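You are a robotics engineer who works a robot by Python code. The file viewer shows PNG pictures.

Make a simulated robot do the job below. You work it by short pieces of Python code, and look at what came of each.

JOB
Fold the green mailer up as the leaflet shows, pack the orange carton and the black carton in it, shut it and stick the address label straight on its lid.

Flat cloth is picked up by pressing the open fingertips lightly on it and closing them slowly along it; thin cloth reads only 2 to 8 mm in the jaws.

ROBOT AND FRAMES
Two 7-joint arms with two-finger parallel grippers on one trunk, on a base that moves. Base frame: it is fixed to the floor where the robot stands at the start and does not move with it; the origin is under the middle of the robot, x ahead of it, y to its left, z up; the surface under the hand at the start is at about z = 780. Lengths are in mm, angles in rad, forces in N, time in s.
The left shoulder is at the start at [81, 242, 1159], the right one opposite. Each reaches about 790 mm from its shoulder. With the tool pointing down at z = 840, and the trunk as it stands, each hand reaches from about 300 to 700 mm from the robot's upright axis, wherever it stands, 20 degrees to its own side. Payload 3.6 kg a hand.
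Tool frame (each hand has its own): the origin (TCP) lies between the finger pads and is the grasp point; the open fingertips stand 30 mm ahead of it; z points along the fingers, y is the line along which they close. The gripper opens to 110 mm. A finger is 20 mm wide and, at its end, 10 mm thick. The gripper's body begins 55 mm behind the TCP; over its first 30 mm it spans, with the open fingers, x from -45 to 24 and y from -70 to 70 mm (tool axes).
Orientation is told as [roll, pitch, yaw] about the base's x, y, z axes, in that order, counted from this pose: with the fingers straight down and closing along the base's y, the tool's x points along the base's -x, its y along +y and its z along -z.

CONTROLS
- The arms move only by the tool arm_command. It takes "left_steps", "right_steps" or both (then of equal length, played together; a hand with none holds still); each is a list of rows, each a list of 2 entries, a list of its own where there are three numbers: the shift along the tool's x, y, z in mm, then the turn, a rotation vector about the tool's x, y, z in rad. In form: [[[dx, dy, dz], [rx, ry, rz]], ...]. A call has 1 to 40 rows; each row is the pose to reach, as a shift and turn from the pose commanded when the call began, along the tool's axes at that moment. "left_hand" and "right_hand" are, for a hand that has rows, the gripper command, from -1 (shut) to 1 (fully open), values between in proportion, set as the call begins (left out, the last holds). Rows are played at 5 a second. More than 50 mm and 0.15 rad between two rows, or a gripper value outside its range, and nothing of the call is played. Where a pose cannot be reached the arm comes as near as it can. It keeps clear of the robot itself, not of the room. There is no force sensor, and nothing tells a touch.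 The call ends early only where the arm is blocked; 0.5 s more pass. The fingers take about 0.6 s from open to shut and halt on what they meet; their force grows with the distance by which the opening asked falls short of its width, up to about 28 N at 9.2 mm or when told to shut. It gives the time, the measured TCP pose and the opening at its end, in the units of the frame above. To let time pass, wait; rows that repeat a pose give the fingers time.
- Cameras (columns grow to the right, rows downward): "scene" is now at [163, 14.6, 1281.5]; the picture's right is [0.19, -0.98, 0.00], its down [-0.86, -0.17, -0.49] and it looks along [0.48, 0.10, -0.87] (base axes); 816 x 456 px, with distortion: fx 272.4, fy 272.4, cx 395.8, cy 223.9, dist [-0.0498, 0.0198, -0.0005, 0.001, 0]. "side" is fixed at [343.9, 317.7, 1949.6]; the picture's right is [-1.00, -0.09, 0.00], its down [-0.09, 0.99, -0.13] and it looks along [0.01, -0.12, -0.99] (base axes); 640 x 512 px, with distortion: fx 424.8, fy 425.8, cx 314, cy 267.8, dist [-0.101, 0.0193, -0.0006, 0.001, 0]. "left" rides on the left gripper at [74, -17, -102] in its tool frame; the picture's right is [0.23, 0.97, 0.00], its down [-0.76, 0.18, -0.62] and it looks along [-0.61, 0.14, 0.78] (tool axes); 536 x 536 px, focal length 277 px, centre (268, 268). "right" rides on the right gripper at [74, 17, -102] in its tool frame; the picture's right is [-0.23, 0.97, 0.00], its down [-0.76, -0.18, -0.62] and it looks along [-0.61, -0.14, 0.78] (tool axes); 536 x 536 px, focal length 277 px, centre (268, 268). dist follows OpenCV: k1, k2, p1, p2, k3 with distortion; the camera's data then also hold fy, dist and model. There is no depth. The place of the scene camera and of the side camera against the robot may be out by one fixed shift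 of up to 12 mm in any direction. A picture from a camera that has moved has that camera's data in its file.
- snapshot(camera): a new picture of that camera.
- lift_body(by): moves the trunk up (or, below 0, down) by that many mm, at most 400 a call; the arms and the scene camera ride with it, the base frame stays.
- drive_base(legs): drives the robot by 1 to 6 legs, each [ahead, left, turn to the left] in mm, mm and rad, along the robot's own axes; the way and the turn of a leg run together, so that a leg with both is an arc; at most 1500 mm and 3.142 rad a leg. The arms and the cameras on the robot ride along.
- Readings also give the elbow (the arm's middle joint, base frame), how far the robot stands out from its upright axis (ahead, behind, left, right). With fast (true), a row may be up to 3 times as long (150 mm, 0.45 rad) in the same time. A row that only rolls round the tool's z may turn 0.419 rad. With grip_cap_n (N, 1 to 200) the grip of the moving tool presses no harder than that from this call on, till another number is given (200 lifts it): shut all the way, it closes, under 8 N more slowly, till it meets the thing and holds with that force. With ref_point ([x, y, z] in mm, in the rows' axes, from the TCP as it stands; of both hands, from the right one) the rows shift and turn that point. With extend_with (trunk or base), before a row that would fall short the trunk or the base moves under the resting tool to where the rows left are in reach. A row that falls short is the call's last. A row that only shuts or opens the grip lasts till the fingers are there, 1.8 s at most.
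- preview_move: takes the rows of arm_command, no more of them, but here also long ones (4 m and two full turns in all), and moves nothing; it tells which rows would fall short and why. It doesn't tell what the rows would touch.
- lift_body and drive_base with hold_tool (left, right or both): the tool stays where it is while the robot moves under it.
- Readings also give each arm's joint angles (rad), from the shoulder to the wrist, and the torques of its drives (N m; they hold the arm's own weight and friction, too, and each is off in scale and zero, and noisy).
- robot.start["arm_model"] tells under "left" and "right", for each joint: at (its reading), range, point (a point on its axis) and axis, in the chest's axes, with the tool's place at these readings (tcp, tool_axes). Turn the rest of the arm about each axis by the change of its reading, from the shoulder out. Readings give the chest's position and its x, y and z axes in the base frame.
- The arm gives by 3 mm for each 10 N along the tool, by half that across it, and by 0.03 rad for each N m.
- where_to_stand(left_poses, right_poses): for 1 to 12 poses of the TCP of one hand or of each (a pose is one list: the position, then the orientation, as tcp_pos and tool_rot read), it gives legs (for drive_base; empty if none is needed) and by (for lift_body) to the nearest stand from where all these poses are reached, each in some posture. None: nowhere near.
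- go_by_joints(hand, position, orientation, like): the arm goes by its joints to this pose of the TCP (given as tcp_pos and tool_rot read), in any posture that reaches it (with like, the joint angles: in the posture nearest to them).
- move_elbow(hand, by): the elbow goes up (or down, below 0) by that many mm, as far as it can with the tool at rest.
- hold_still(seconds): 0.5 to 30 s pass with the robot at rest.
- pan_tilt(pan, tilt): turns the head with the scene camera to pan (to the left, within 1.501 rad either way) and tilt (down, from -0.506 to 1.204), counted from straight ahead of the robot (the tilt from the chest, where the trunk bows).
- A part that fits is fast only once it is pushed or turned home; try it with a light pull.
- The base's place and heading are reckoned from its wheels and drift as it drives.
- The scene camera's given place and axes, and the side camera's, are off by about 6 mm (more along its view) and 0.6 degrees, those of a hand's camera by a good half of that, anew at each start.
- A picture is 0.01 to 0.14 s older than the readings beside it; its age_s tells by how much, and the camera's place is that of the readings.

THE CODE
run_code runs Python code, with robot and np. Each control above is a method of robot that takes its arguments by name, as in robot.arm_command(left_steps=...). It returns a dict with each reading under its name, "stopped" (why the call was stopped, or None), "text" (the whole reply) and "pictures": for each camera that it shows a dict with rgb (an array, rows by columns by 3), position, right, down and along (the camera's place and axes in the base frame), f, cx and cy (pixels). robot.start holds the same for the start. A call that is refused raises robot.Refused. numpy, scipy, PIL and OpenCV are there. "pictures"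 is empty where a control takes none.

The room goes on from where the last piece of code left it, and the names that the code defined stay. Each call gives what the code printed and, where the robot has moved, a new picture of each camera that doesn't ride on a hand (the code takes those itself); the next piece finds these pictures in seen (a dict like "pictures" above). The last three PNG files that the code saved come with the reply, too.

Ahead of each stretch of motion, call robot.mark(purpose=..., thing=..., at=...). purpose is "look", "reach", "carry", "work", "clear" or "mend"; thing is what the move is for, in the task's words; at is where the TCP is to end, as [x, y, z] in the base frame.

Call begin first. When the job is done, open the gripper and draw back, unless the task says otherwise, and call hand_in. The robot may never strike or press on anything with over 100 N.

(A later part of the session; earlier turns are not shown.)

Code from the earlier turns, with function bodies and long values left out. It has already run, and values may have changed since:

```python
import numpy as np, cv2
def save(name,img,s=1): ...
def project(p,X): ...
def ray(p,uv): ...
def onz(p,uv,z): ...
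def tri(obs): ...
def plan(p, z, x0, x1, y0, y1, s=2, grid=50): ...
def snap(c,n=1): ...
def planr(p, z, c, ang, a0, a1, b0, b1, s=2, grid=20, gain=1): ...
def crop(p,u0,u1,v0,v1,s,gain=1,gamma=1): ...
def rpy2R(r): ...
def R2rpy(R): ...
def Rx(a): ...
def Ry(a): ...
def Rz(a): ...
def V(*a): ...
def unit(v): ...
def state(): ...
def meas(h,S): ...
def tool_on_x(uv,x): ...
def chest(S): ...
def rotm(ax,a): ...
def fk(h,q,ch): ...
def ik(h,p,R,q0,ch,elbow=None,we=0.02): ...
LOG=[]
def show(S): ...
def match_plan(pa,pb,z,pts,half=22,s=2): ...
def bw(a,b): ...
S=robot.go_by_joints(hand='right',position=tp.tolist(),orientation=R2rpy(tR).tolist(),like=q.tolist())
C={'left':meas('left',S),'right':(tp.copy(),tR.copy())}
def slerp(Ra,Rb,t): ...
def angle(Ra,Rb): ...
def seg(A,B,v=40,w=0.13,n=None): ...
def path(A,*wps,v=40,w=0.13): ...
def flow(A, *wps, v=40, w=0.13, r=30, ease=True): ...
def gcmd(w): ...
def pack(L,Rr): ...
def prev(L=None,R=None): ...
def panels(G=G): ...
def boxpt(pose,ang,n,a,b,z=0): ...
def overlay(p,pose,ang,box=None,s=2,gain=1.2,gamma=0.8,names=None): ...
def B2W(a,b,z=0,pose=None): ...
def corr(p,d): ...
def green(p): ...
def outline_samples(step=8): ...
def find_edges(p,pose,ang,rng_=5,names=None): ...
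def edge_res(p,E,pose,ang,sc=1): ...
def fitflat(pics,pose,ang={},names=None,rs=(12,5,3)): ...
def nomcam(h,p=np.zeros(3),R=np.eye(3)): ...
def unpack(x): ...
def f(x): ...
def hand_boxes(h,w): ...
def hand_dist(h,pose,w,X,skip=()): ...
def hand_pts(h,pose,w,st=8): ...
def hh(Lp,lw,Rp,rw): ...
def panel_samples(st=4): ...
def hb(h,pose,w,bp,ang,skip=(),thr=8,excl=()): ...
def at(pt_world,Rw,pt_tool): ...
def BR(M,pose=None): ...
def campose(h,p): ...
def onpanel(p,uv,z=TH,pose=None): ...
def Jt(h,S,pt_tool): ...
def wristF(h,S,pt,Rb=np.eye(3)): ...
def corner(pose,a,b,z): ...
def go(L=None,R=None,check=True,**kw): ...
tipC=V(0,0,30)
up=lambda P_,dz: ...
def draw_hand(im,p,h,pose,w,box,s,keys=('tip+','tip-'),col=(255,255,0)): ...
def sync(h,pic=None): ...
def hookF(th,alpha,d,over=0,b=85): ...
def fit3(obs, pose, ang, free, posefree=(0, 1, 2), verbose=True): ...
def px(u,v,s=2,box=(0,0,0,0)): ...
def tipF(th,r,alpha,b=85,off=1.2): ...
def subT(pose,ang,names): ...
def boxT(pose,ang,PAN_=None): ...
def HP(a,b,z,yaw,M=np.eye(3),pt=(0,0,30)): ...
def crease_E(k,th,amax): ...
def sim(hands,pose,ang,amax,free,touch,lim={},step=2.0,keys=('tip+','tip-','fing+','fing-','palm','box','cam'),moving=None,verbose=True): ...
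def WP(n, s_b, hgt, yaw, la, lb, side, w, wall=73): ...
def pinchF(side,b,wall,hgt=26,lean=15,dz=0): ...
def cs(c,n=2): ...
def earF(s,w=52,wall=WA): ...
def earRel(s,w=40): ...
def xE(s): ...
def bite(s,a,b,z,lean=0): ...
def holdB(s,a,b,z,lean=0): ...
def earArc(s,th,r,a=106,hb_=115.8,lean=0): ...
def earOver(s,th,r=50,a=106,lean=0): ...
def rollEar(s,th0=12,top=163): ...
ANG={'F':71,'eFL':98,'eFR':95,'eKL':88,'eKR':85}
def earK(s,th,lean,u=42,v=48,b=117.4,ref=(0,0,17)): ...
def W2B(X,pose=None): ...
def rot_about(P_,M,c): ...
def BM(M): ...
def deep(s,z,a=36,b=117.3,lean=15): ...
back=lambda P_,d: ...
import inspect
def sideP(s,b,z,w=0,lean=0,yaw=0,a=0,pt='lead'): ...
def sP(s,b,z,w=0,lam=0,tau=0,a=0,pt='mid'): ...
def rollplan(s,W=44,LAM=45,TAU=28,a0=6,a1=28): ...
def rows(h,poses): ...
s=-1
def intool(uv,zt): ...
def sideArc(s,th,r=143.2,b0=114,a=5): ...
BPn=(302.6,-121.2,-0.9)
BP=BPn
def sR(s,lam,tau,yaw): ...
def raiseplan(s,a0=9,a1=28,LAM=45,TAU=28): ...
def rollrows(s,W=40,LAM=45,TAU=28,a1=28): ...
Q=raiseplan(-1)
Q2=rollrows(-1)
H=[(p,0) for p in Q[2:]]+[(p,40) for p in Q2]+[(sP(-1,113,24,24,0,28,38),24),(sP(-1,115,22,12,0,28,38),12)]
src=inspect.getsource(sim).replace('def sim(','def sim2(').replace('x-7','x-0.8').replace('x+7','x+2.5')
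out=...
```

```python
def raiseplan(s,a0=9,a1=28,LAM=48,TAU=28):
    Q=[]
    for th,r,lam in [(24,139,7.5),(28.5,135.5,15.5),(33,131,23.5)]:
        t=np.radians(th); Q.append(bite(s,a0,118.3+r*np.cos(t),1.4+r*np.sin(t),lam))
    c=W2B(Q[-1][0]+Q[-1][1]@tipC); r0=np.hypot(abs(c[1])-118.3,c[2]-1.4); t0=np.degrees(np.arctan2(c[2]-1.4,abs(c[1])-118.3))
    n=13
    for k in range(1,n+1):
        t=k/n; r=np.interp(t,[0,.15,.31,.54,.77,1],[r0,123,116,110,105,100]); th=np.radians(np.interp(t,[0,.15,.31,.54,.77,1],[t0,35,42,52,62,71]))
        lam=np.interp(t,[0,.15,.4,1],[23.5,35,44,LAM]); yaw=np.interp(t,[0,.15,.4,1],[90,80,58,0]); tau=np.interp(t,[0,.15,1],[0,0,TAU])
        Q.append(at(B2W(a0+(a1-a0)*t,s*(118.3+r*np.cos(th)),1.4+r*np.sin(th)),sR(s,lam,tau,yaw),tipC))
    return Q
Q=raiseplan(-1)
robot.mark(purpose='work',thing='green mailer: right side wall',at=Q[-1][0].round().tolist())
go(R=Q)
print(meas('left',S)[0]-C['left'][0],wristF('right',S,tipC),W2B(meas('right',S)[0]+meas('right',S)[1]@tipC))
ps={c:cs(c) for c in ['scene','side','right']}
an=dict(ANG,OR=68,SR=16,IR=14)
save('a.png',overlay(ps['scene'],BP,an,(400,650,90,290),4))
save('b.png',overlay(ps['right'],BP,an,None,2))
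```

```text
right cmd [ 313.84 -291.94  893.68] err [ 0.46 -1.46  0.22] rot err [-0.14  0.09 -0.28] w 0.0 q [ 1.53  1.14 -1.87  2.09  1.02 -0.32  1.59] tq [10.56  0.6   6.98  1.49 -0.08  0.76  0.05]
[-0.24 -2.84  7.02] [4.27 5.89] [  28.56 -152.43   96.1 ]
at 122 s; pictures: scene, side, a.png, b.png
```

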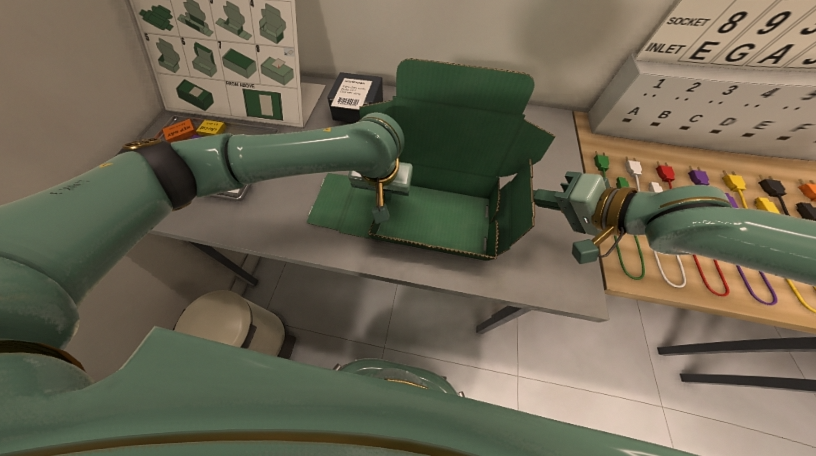

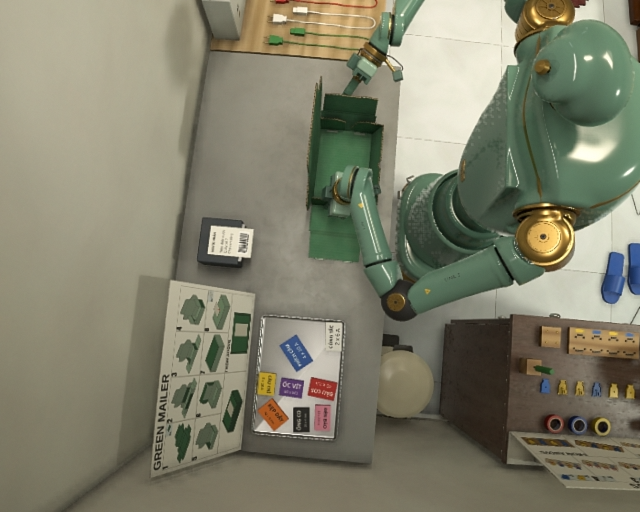

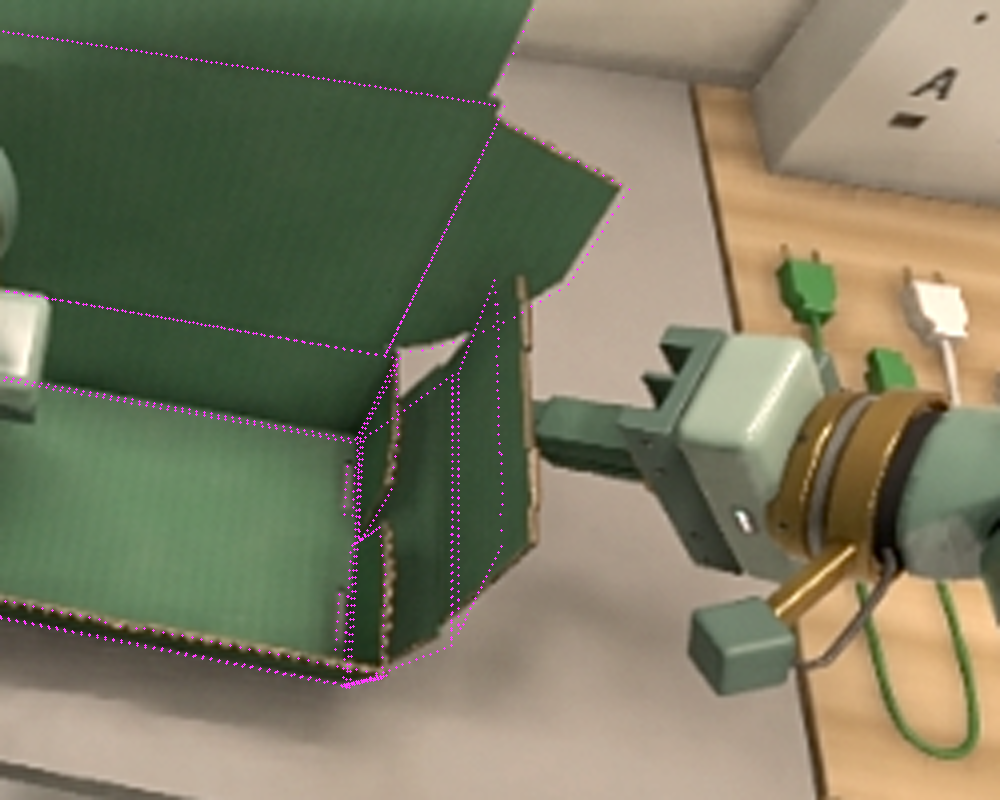

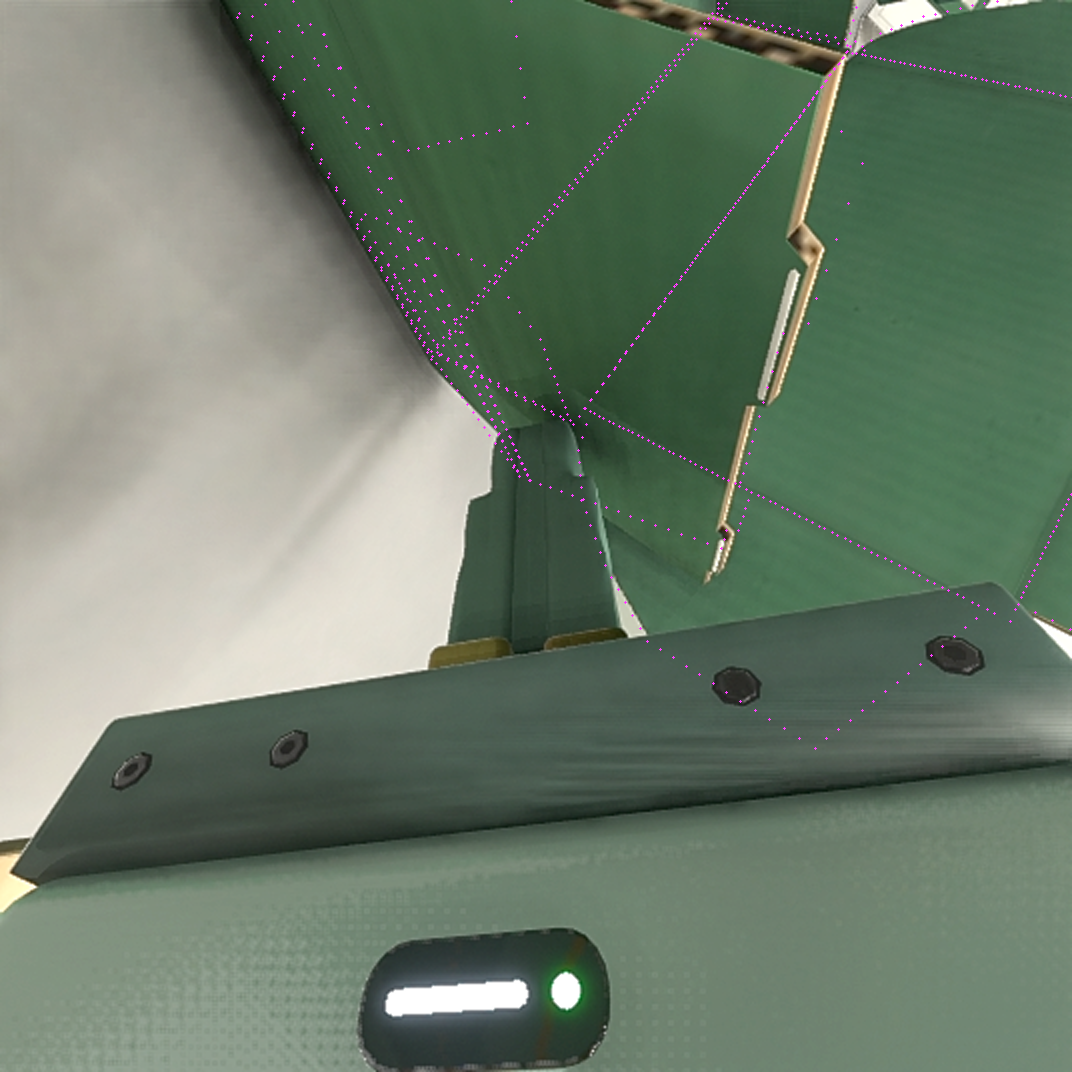

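```python
Q2=rollrows(-1)
Qa=[sP(s,153,72,40,47,28,28,'opad'),sP(s,141,63,40,45,28,28,'opad'),sP(s,130,60,40,44,28,28,'opad'),sP(s,123,60,40,39,28,28,'opad')]+Q2[3:5]
robot.mark(purpose='work',thing='green mailer: right inner wall',at=Qa[-1][0].round().tolist())
go(R=Qa,rw=40)
print(meas('left',S)[0]-C['left'][0],W2B(meas('right',S)[0]+meas('right',S)[1]@V(0,-20,30)))
ps={c:cs(c) for c in ['scene','side','right']}
an=dict(ANG,OR=90,SR=50,IR=45)
save('a.png',overlay(ps['scene'],BP,an,(420,600,130,280),6,names=['base','F','OR','IR']))
save('b.png',overlay(ps['right'],BP,an,None,2,names=['base','F','OR','IR']))
```

```text
right cmd [ 316.52 -235.5   868.46] err [-0.02 -9.3  11.04] rot err [ 0.89 -1.14 -0.56] w 38.8 q [ 1.51  0.87 -1.78  2.14  0.97 -1.    1.98] tq [ 1.28 -7.88 -1.38  1.62  1.44  1.28 -0.13]
[-0.14 -3.14  7.12] [  30.49 -129.92   67.22]
at 123 s; pictures: scene, side, a.png, b.png
```

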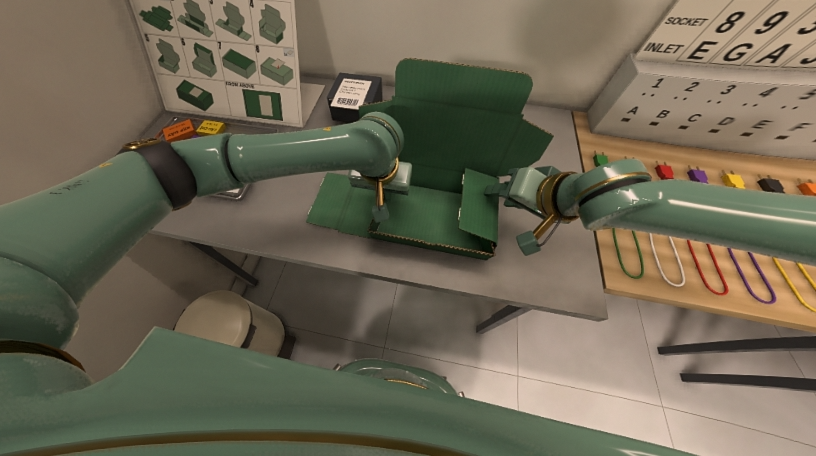

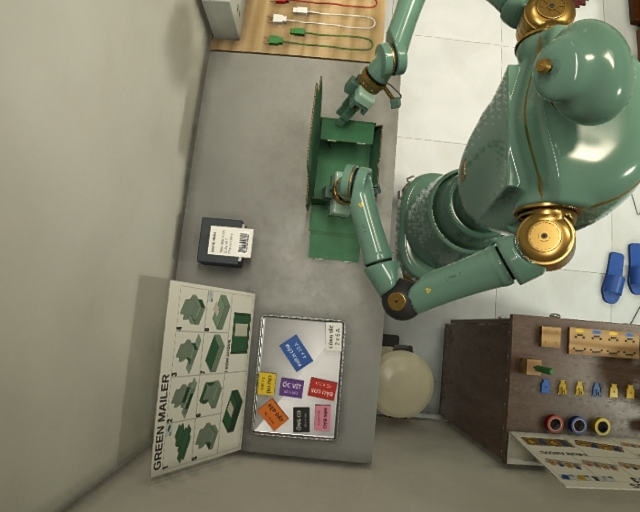

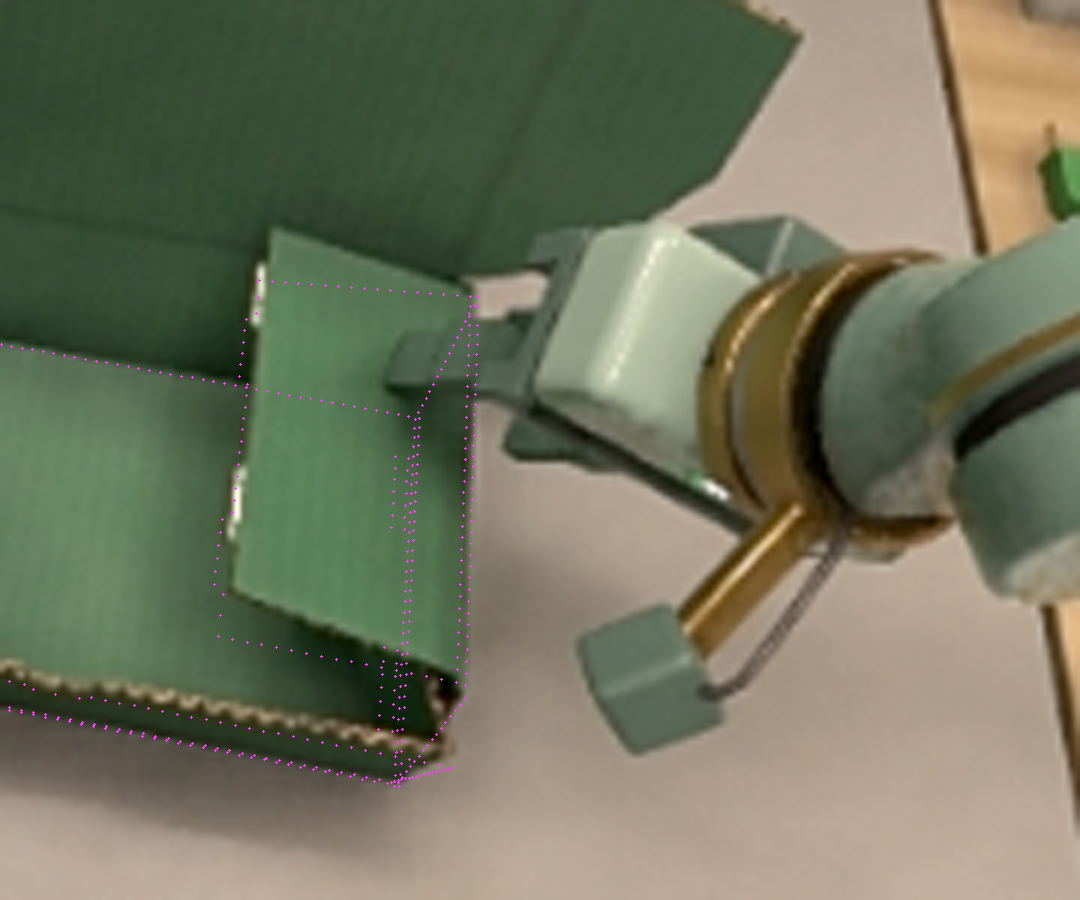

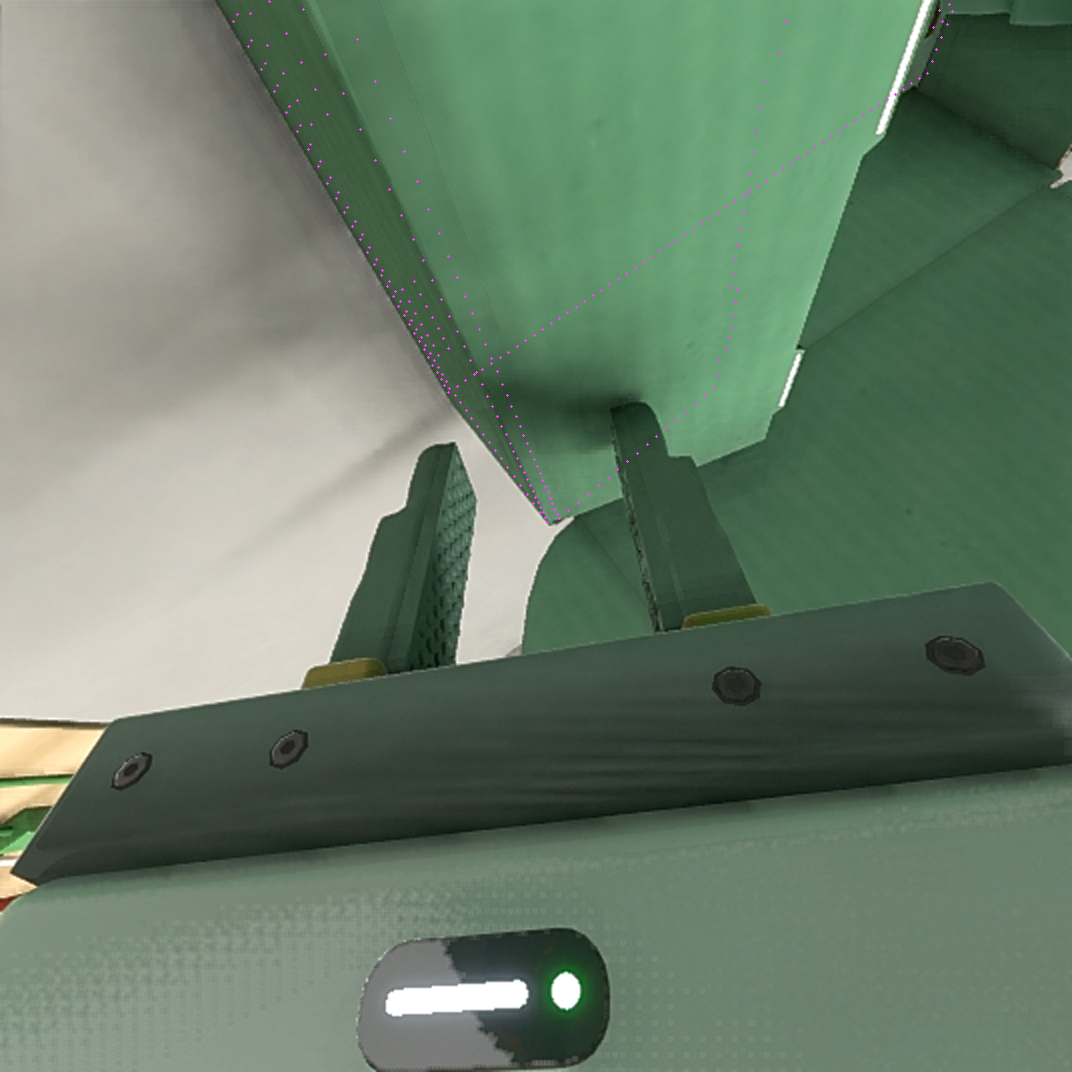

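```python
ps={c:cs(c,4) for c in ['scene','side','right','left']}
save('a.png',np.hstack([crop(ps['scene'],450,520,160,270,10,1.5,0.7),crop(ps['side'],305,395,100,210,10,1.3,0.8)[:1100]]))
save('b.png',np.hstack([crop(ps['right'],100,436,0,336,3,1.5,0.7)]))
save('c.png',crop(ps['left'],0,536,0,536,1.5,1.5,0.7))
J=Jt('right',S,V(0,20,30)); print(J.shape); print(S['right_joint torques'],LOG[-2][2]['right_joint torques'])
```

```text
(7, 3)
[1.28, -7.88, -1.38, 1.62, 1.44, 1.28, -0.13] [10.56, 0.6, 6.98, 1.49, -0.08, 0.76, 0.05]
at 123 s; pictures: a.png, b.png, c.png
```

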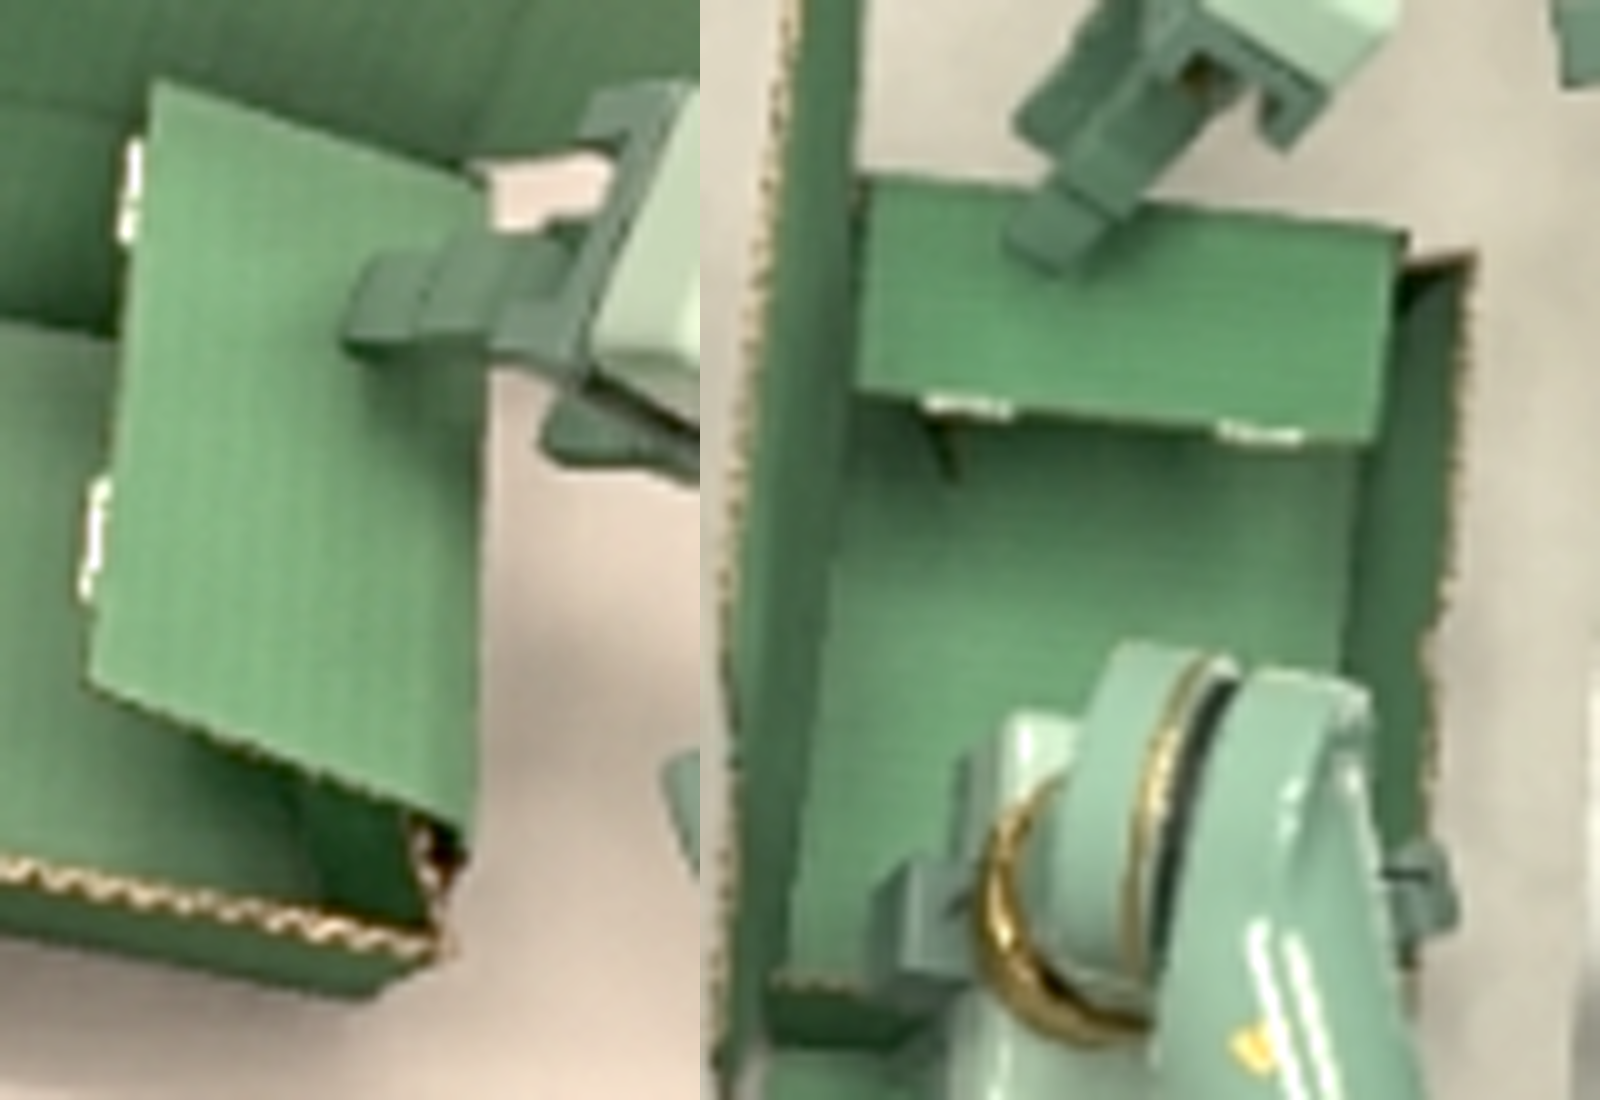

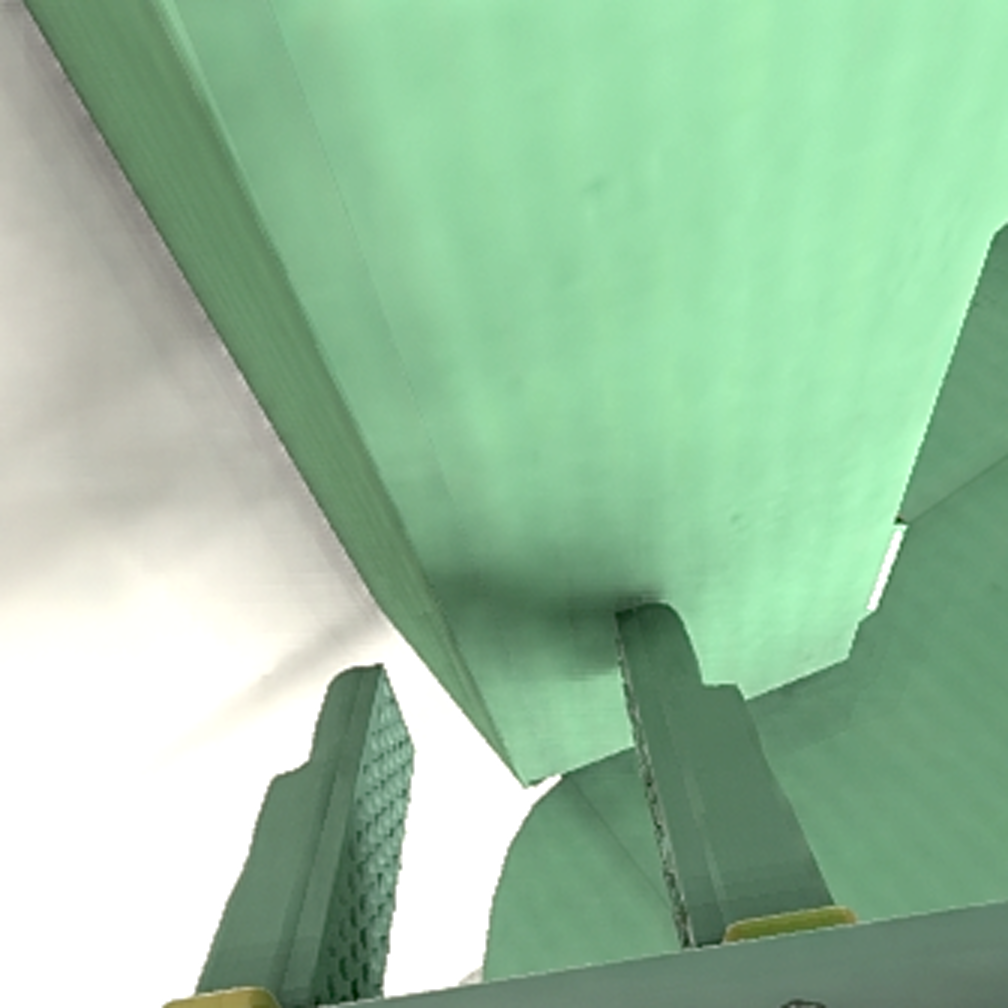

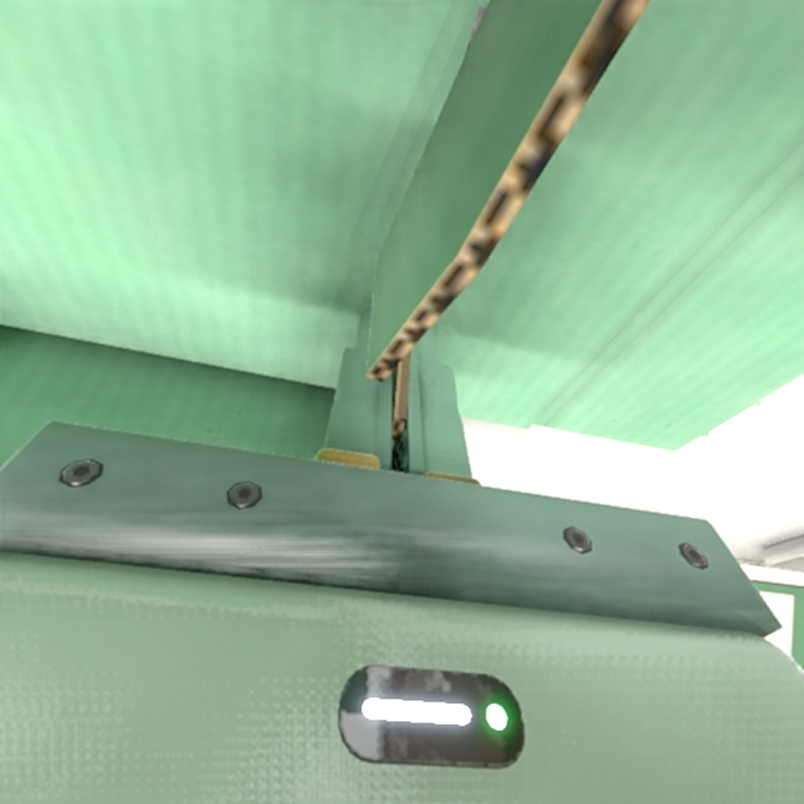

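```python
pc,pd,pr=ps['scene'],ps['side'],ps['right']
b1=(450,520,160,270); b2=(305,395,100,210); b3=(100,436,0,336)
obs=[(pc,px(158,82,10,b1),'IR',(69.5,-265.8,-2.7)),(pc,px(90,680,10,b1),'IR',(-69.5,-265.8,-2.7)),(pc,px(490,185,10,b1),'OR',(76.2,-189.8,-2.7)),(pc,px(468,845,10,b1),'OR',(-76.2,-189.8,-2.7)),
(pc,px(440,955,10,b1),'F',(-145.5,-115.8,-1.35)),(pc,px(372,997,10,b1),'base',(-76,-117,-2)),
(pd,px(158,388,10,b2),'IR',(69.5,-265.8,-1.35)),(pd,px(672,440,10,b2),'IR',(-69.5,-265.8,-1.35)),(pd,px(165,178,10,b2),'OR',(76.2,-189.8,-2.7)),(pd,px(708,235,10,b2),'OR',(-76.2,-189.8,-2.7)),(pd,px(778,255,10,b2),'F',(-145.5,-115.8,-2.7)),(pd,px(255,485,10,b2),'eKR',(80,-186.1,-1.35)),
(pr,px(848,657,3,b3),'IR',(69.5,-265.8,-2.7)),(pr,px(527,785,3,b3),'OR',(76.2,-189.8,-2.7)),(pr,px(383,610,3,b3),'OR',(75.2,-118.3,-2.7))]
po,an=fit3(obs,BP,dict(ANG,OR=92,SR=35,IR=35,eKR=120),['OR','SR','F','eKR'])
save('a.png',np.hstack([overlay(pc,po,an,b1,10,1.5,0.7,names=['base','OR','IR','F','eFR','eKR','K','WR']),overlay(pd,po,an,b2,10,1.3,0.8,names=['base','OR','IR','F','eFR','eKR','K','WR'])]))
save('b.png',overlay(pr,po,an,None,2,1.5,0.7,names=['OR','SR','IR','WR','lid','K']))
save('c.png',overlay(ps['left'],po,an,None,1.5,1.5,0.7,names=['base','eFL','eKL','K','OL']))
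```

```text
[ 305.71 -119.29   -0.62] {'F': 72.5, 'eFL': 98.0, 'eFR': 95.0, 'eKL': 88.0, 'eKR': 148.8, 'K': 87.5, 'lid': 0.0, 'OR': 91.0, 'SR': 41.5, 'IR': 35.0} res [-0.5 -0.7 -0.2 -0.1  0.3 -0.6  0.7 -0.   0.8  0.1 -2.3  0.1 -0.5  0.4 -0.3  0.6 -1.  -0.7 -0.3 -0.7  0.1 -0.2  0.3  0.6  0.3 -0.   0.1  0.5 -1.7 -6.5]
at 123 s; pictures: a.png, b.png, c.png
```

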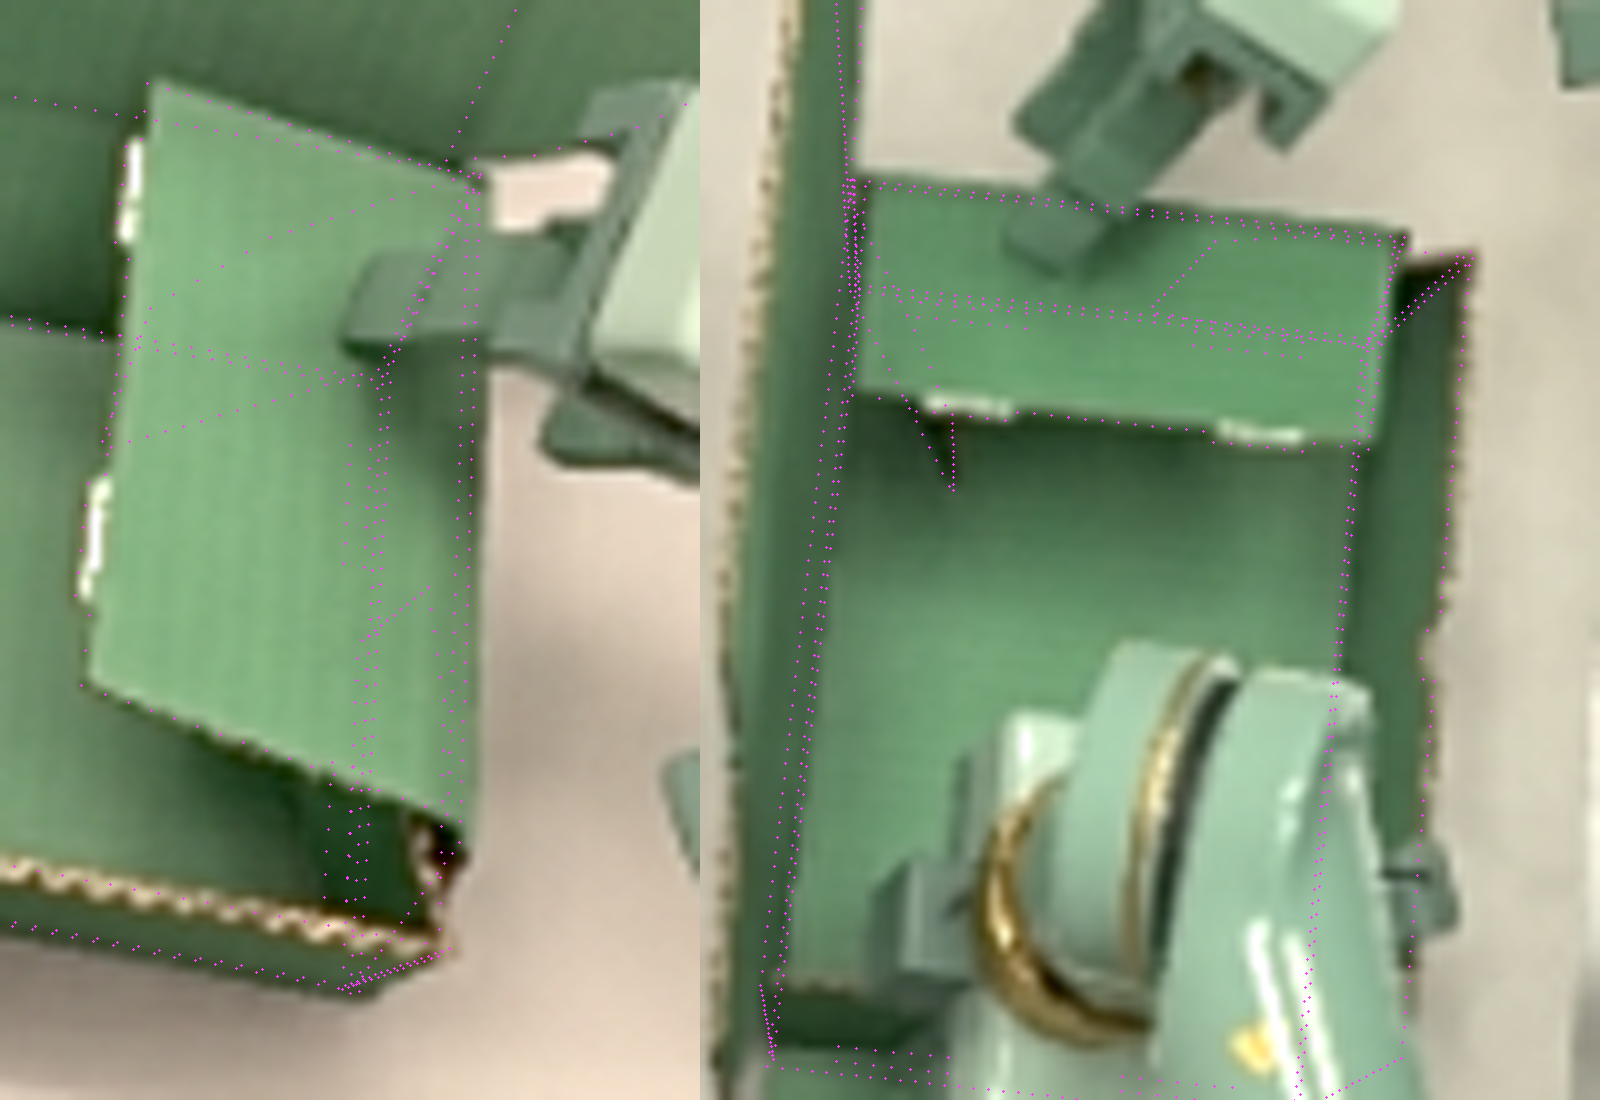

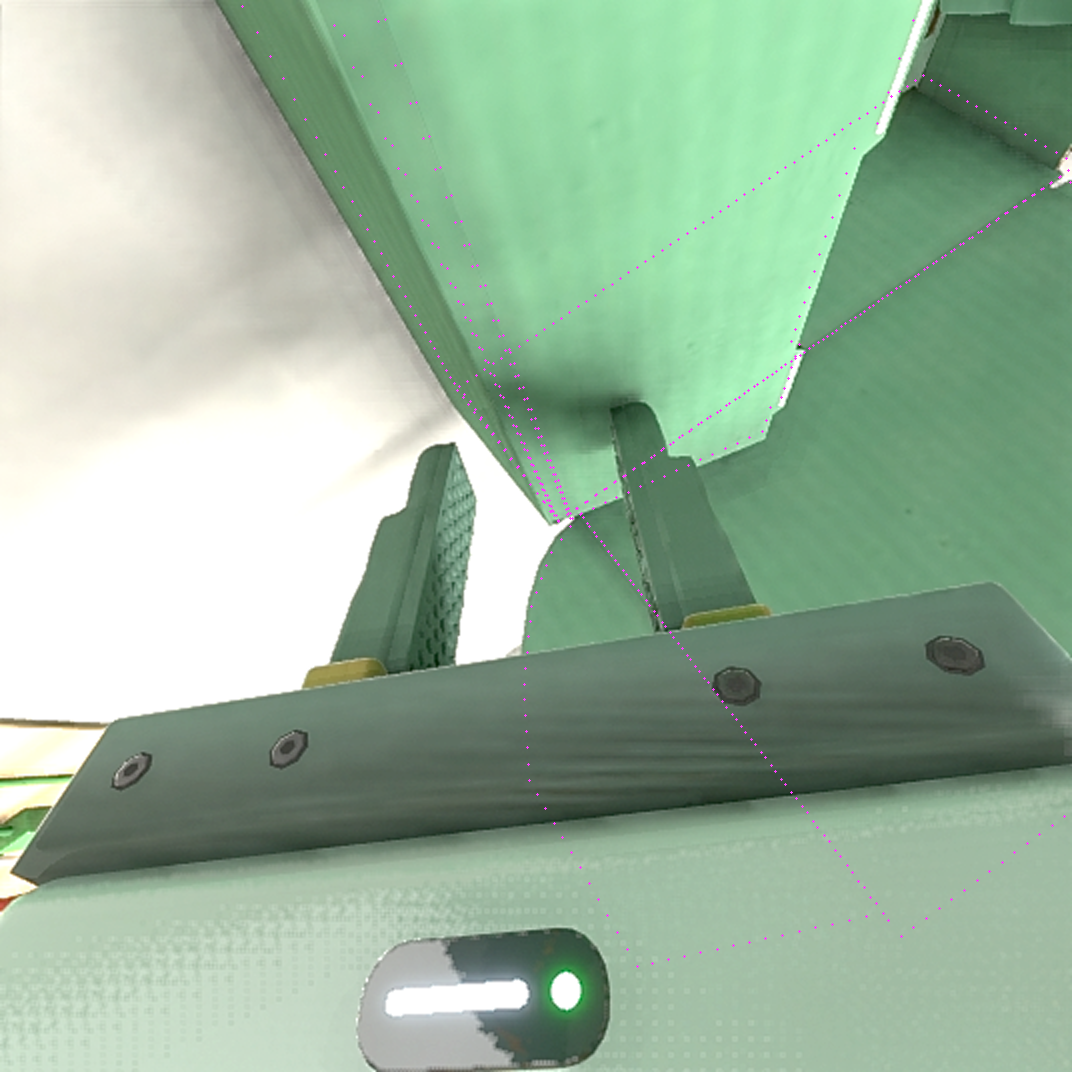

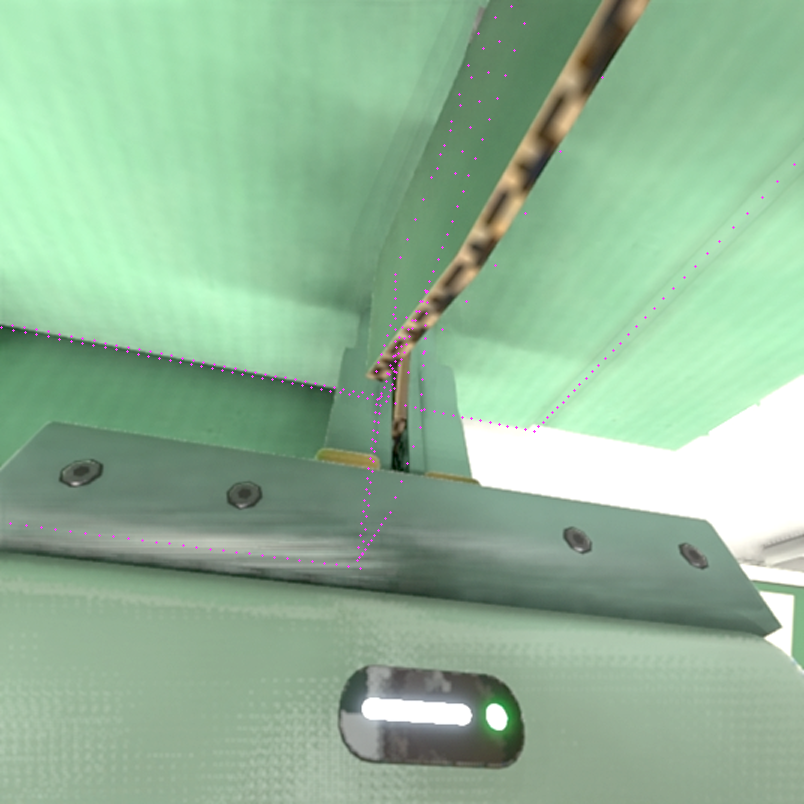

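```python
p=pr; cp=campose('right',p)
def intoolx(p,cp,uv,xt):
    d=cp[1].T@ray(p,uv); o=cp[1].T@(p['position']-cp[0]); return o+d*(xt-o[0])/d[0]
for uv in [(115,720),(550,653),(990,583),(12,875),(40,884),(1060,765)]:
    print(uv,[intoolx(p,cp,px(*uv,2),x).round(1) for x in (20,22,24)])
im=crop(pc,480,580,150,270,9,1.2,0.8); im=draw_hand(im,pc,'right',meas('right',S),38.8,(480,580,150,270),9,keys=('palm','cam','box','tip+')); save('a.png',im)
im=crop(pd,330,410,50,135,12,1.1,0.9); im=draw_hand(im,pd,'right',meas('right',S),38.8,(330,410,50,135),12,keys=('palm','cam','box','tip+')); save('b.png',im)
```

```text
(115, 720) [array([ 20. , -57.9, -52. ]), array([ 22. , -55.2, -53.7]), array([ 24. , -52.5, -55.3])]
(550, 653) [array([ 20. ,   5.2, -52. ]), array([ 22. ,   5.6, -53.7]), array([ 24. ,   6. , -55.3])]
(990, 583) [array([ 20. ,  56.3, -51.7]), array([ 22. ,  54.8, -53.4]), array([ 24. ,  53.3, -55. ])]
(12, 875) [array([ 20. , -58. , -71.9]), array([ 22. , -55.3, -72.8]), array([ 24. , -52.5, -73.8])]
(40, 884) [array([ 20. , -53.2, -73.2]), array([ 22. , -50.6, -74.1]), array([ 24. , -48.1, -75. ])]
(1060, 765) [array([ 20. ,  49.5, -72.6]), array([ 22. ,  48.2, -73.5]), array([ 24. ,  47. , -74.4])]
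at 123 s; pictures: a.png, b.png
```

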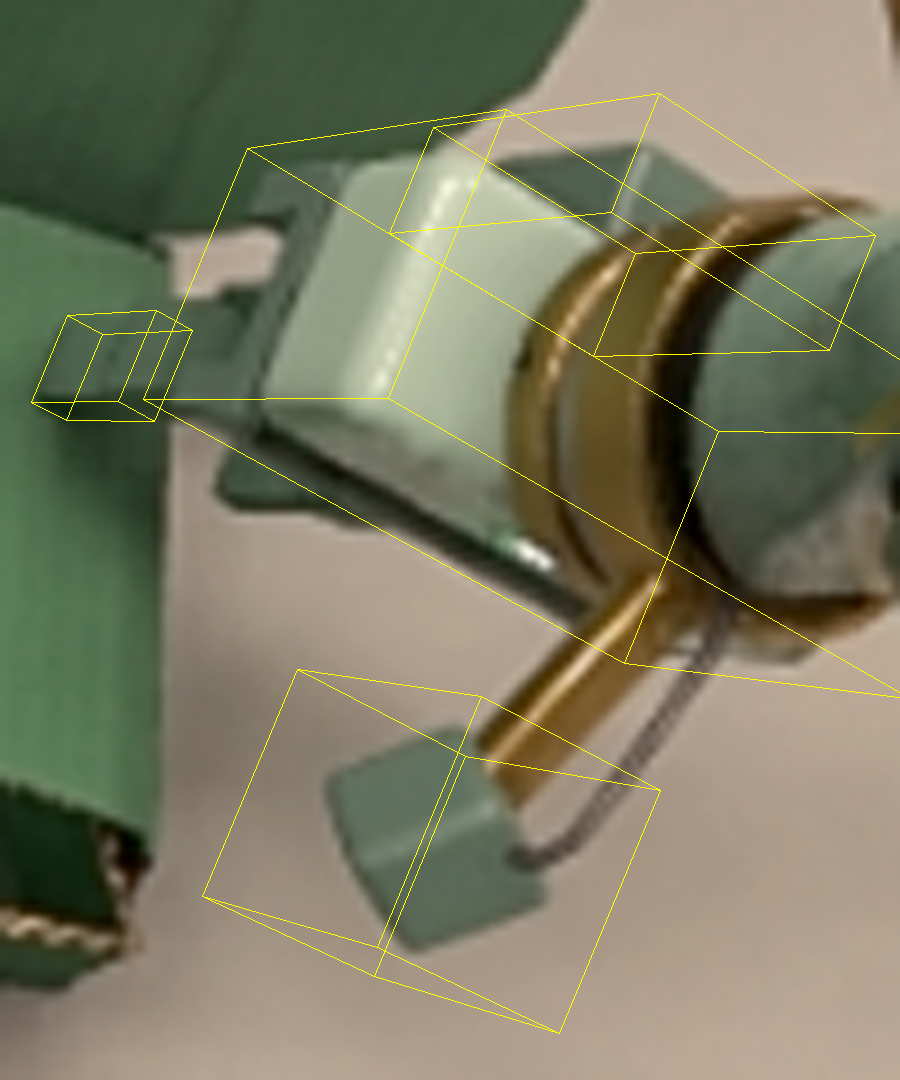

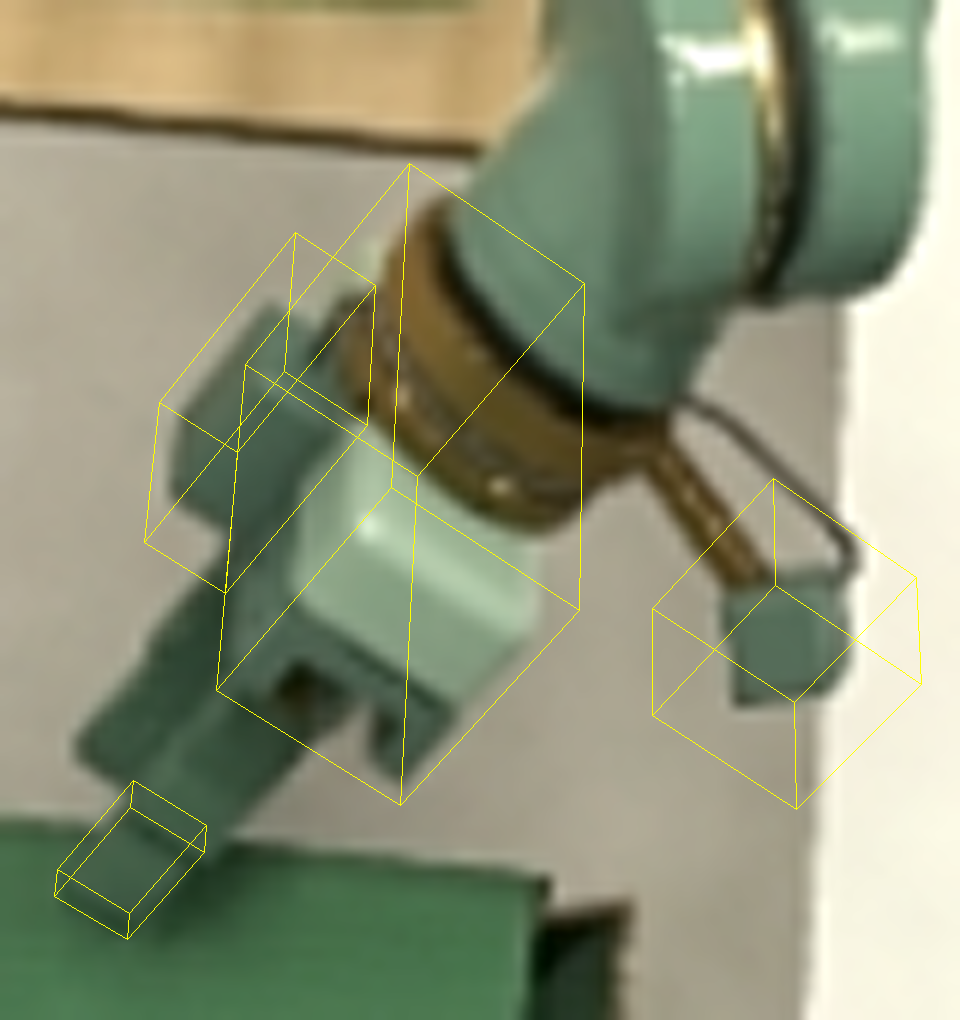

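```python
BP=(304.6,-121.5,-0.6)
Q=[sP(s,133,72,40,25,28,29,'opad'),sP(s,130,100,40,20,28,26,'mid'),sP(s,138,124,40,13,29,20,'mid'),sP(s,136,147,40,6,30,12,'mid'),sP(s,124,162,40,0,30,4,'mid'),sP(s,116,162,40,0,30,0,'mid')]
robot.mark(purpose='mend',thing='green mailer: right side wall',at=Q[-1][0].round().tolist())
go(R=Q)
print(meas('left',S)[0]-C['left'][0])
ps={c:cs(c) for c in ['scene','side','right']}
an=dict(ANG,F=72,OR=45,SR=15,IR=0)
save('a.png',overlay(ps['scene'],BP,an,(420,620,130,290),6,names=['base','F','OR','IR','eFR','eKR']))
save('b.png',overlay(ps['right'],BP,an,None,2,names=['base','F','OR','IR','eFR','eKR']))
```

```text
right cmd [ 288.39 -237.34  967.98] err [-0.29 -2.16 -0.38] rot err [-0.15 -0.31 -0.  ] w 39.8 q [ 1.94  0.64 -1.87  2.29  1.54 -1.67  2.25] tq [13.25 -1.18  6.71 -1.23 -0.34 -0.23  0.02]
[-0.14 -2.64  7.02]
at 125 s; pictures: scene, side, a.png, b.png
```

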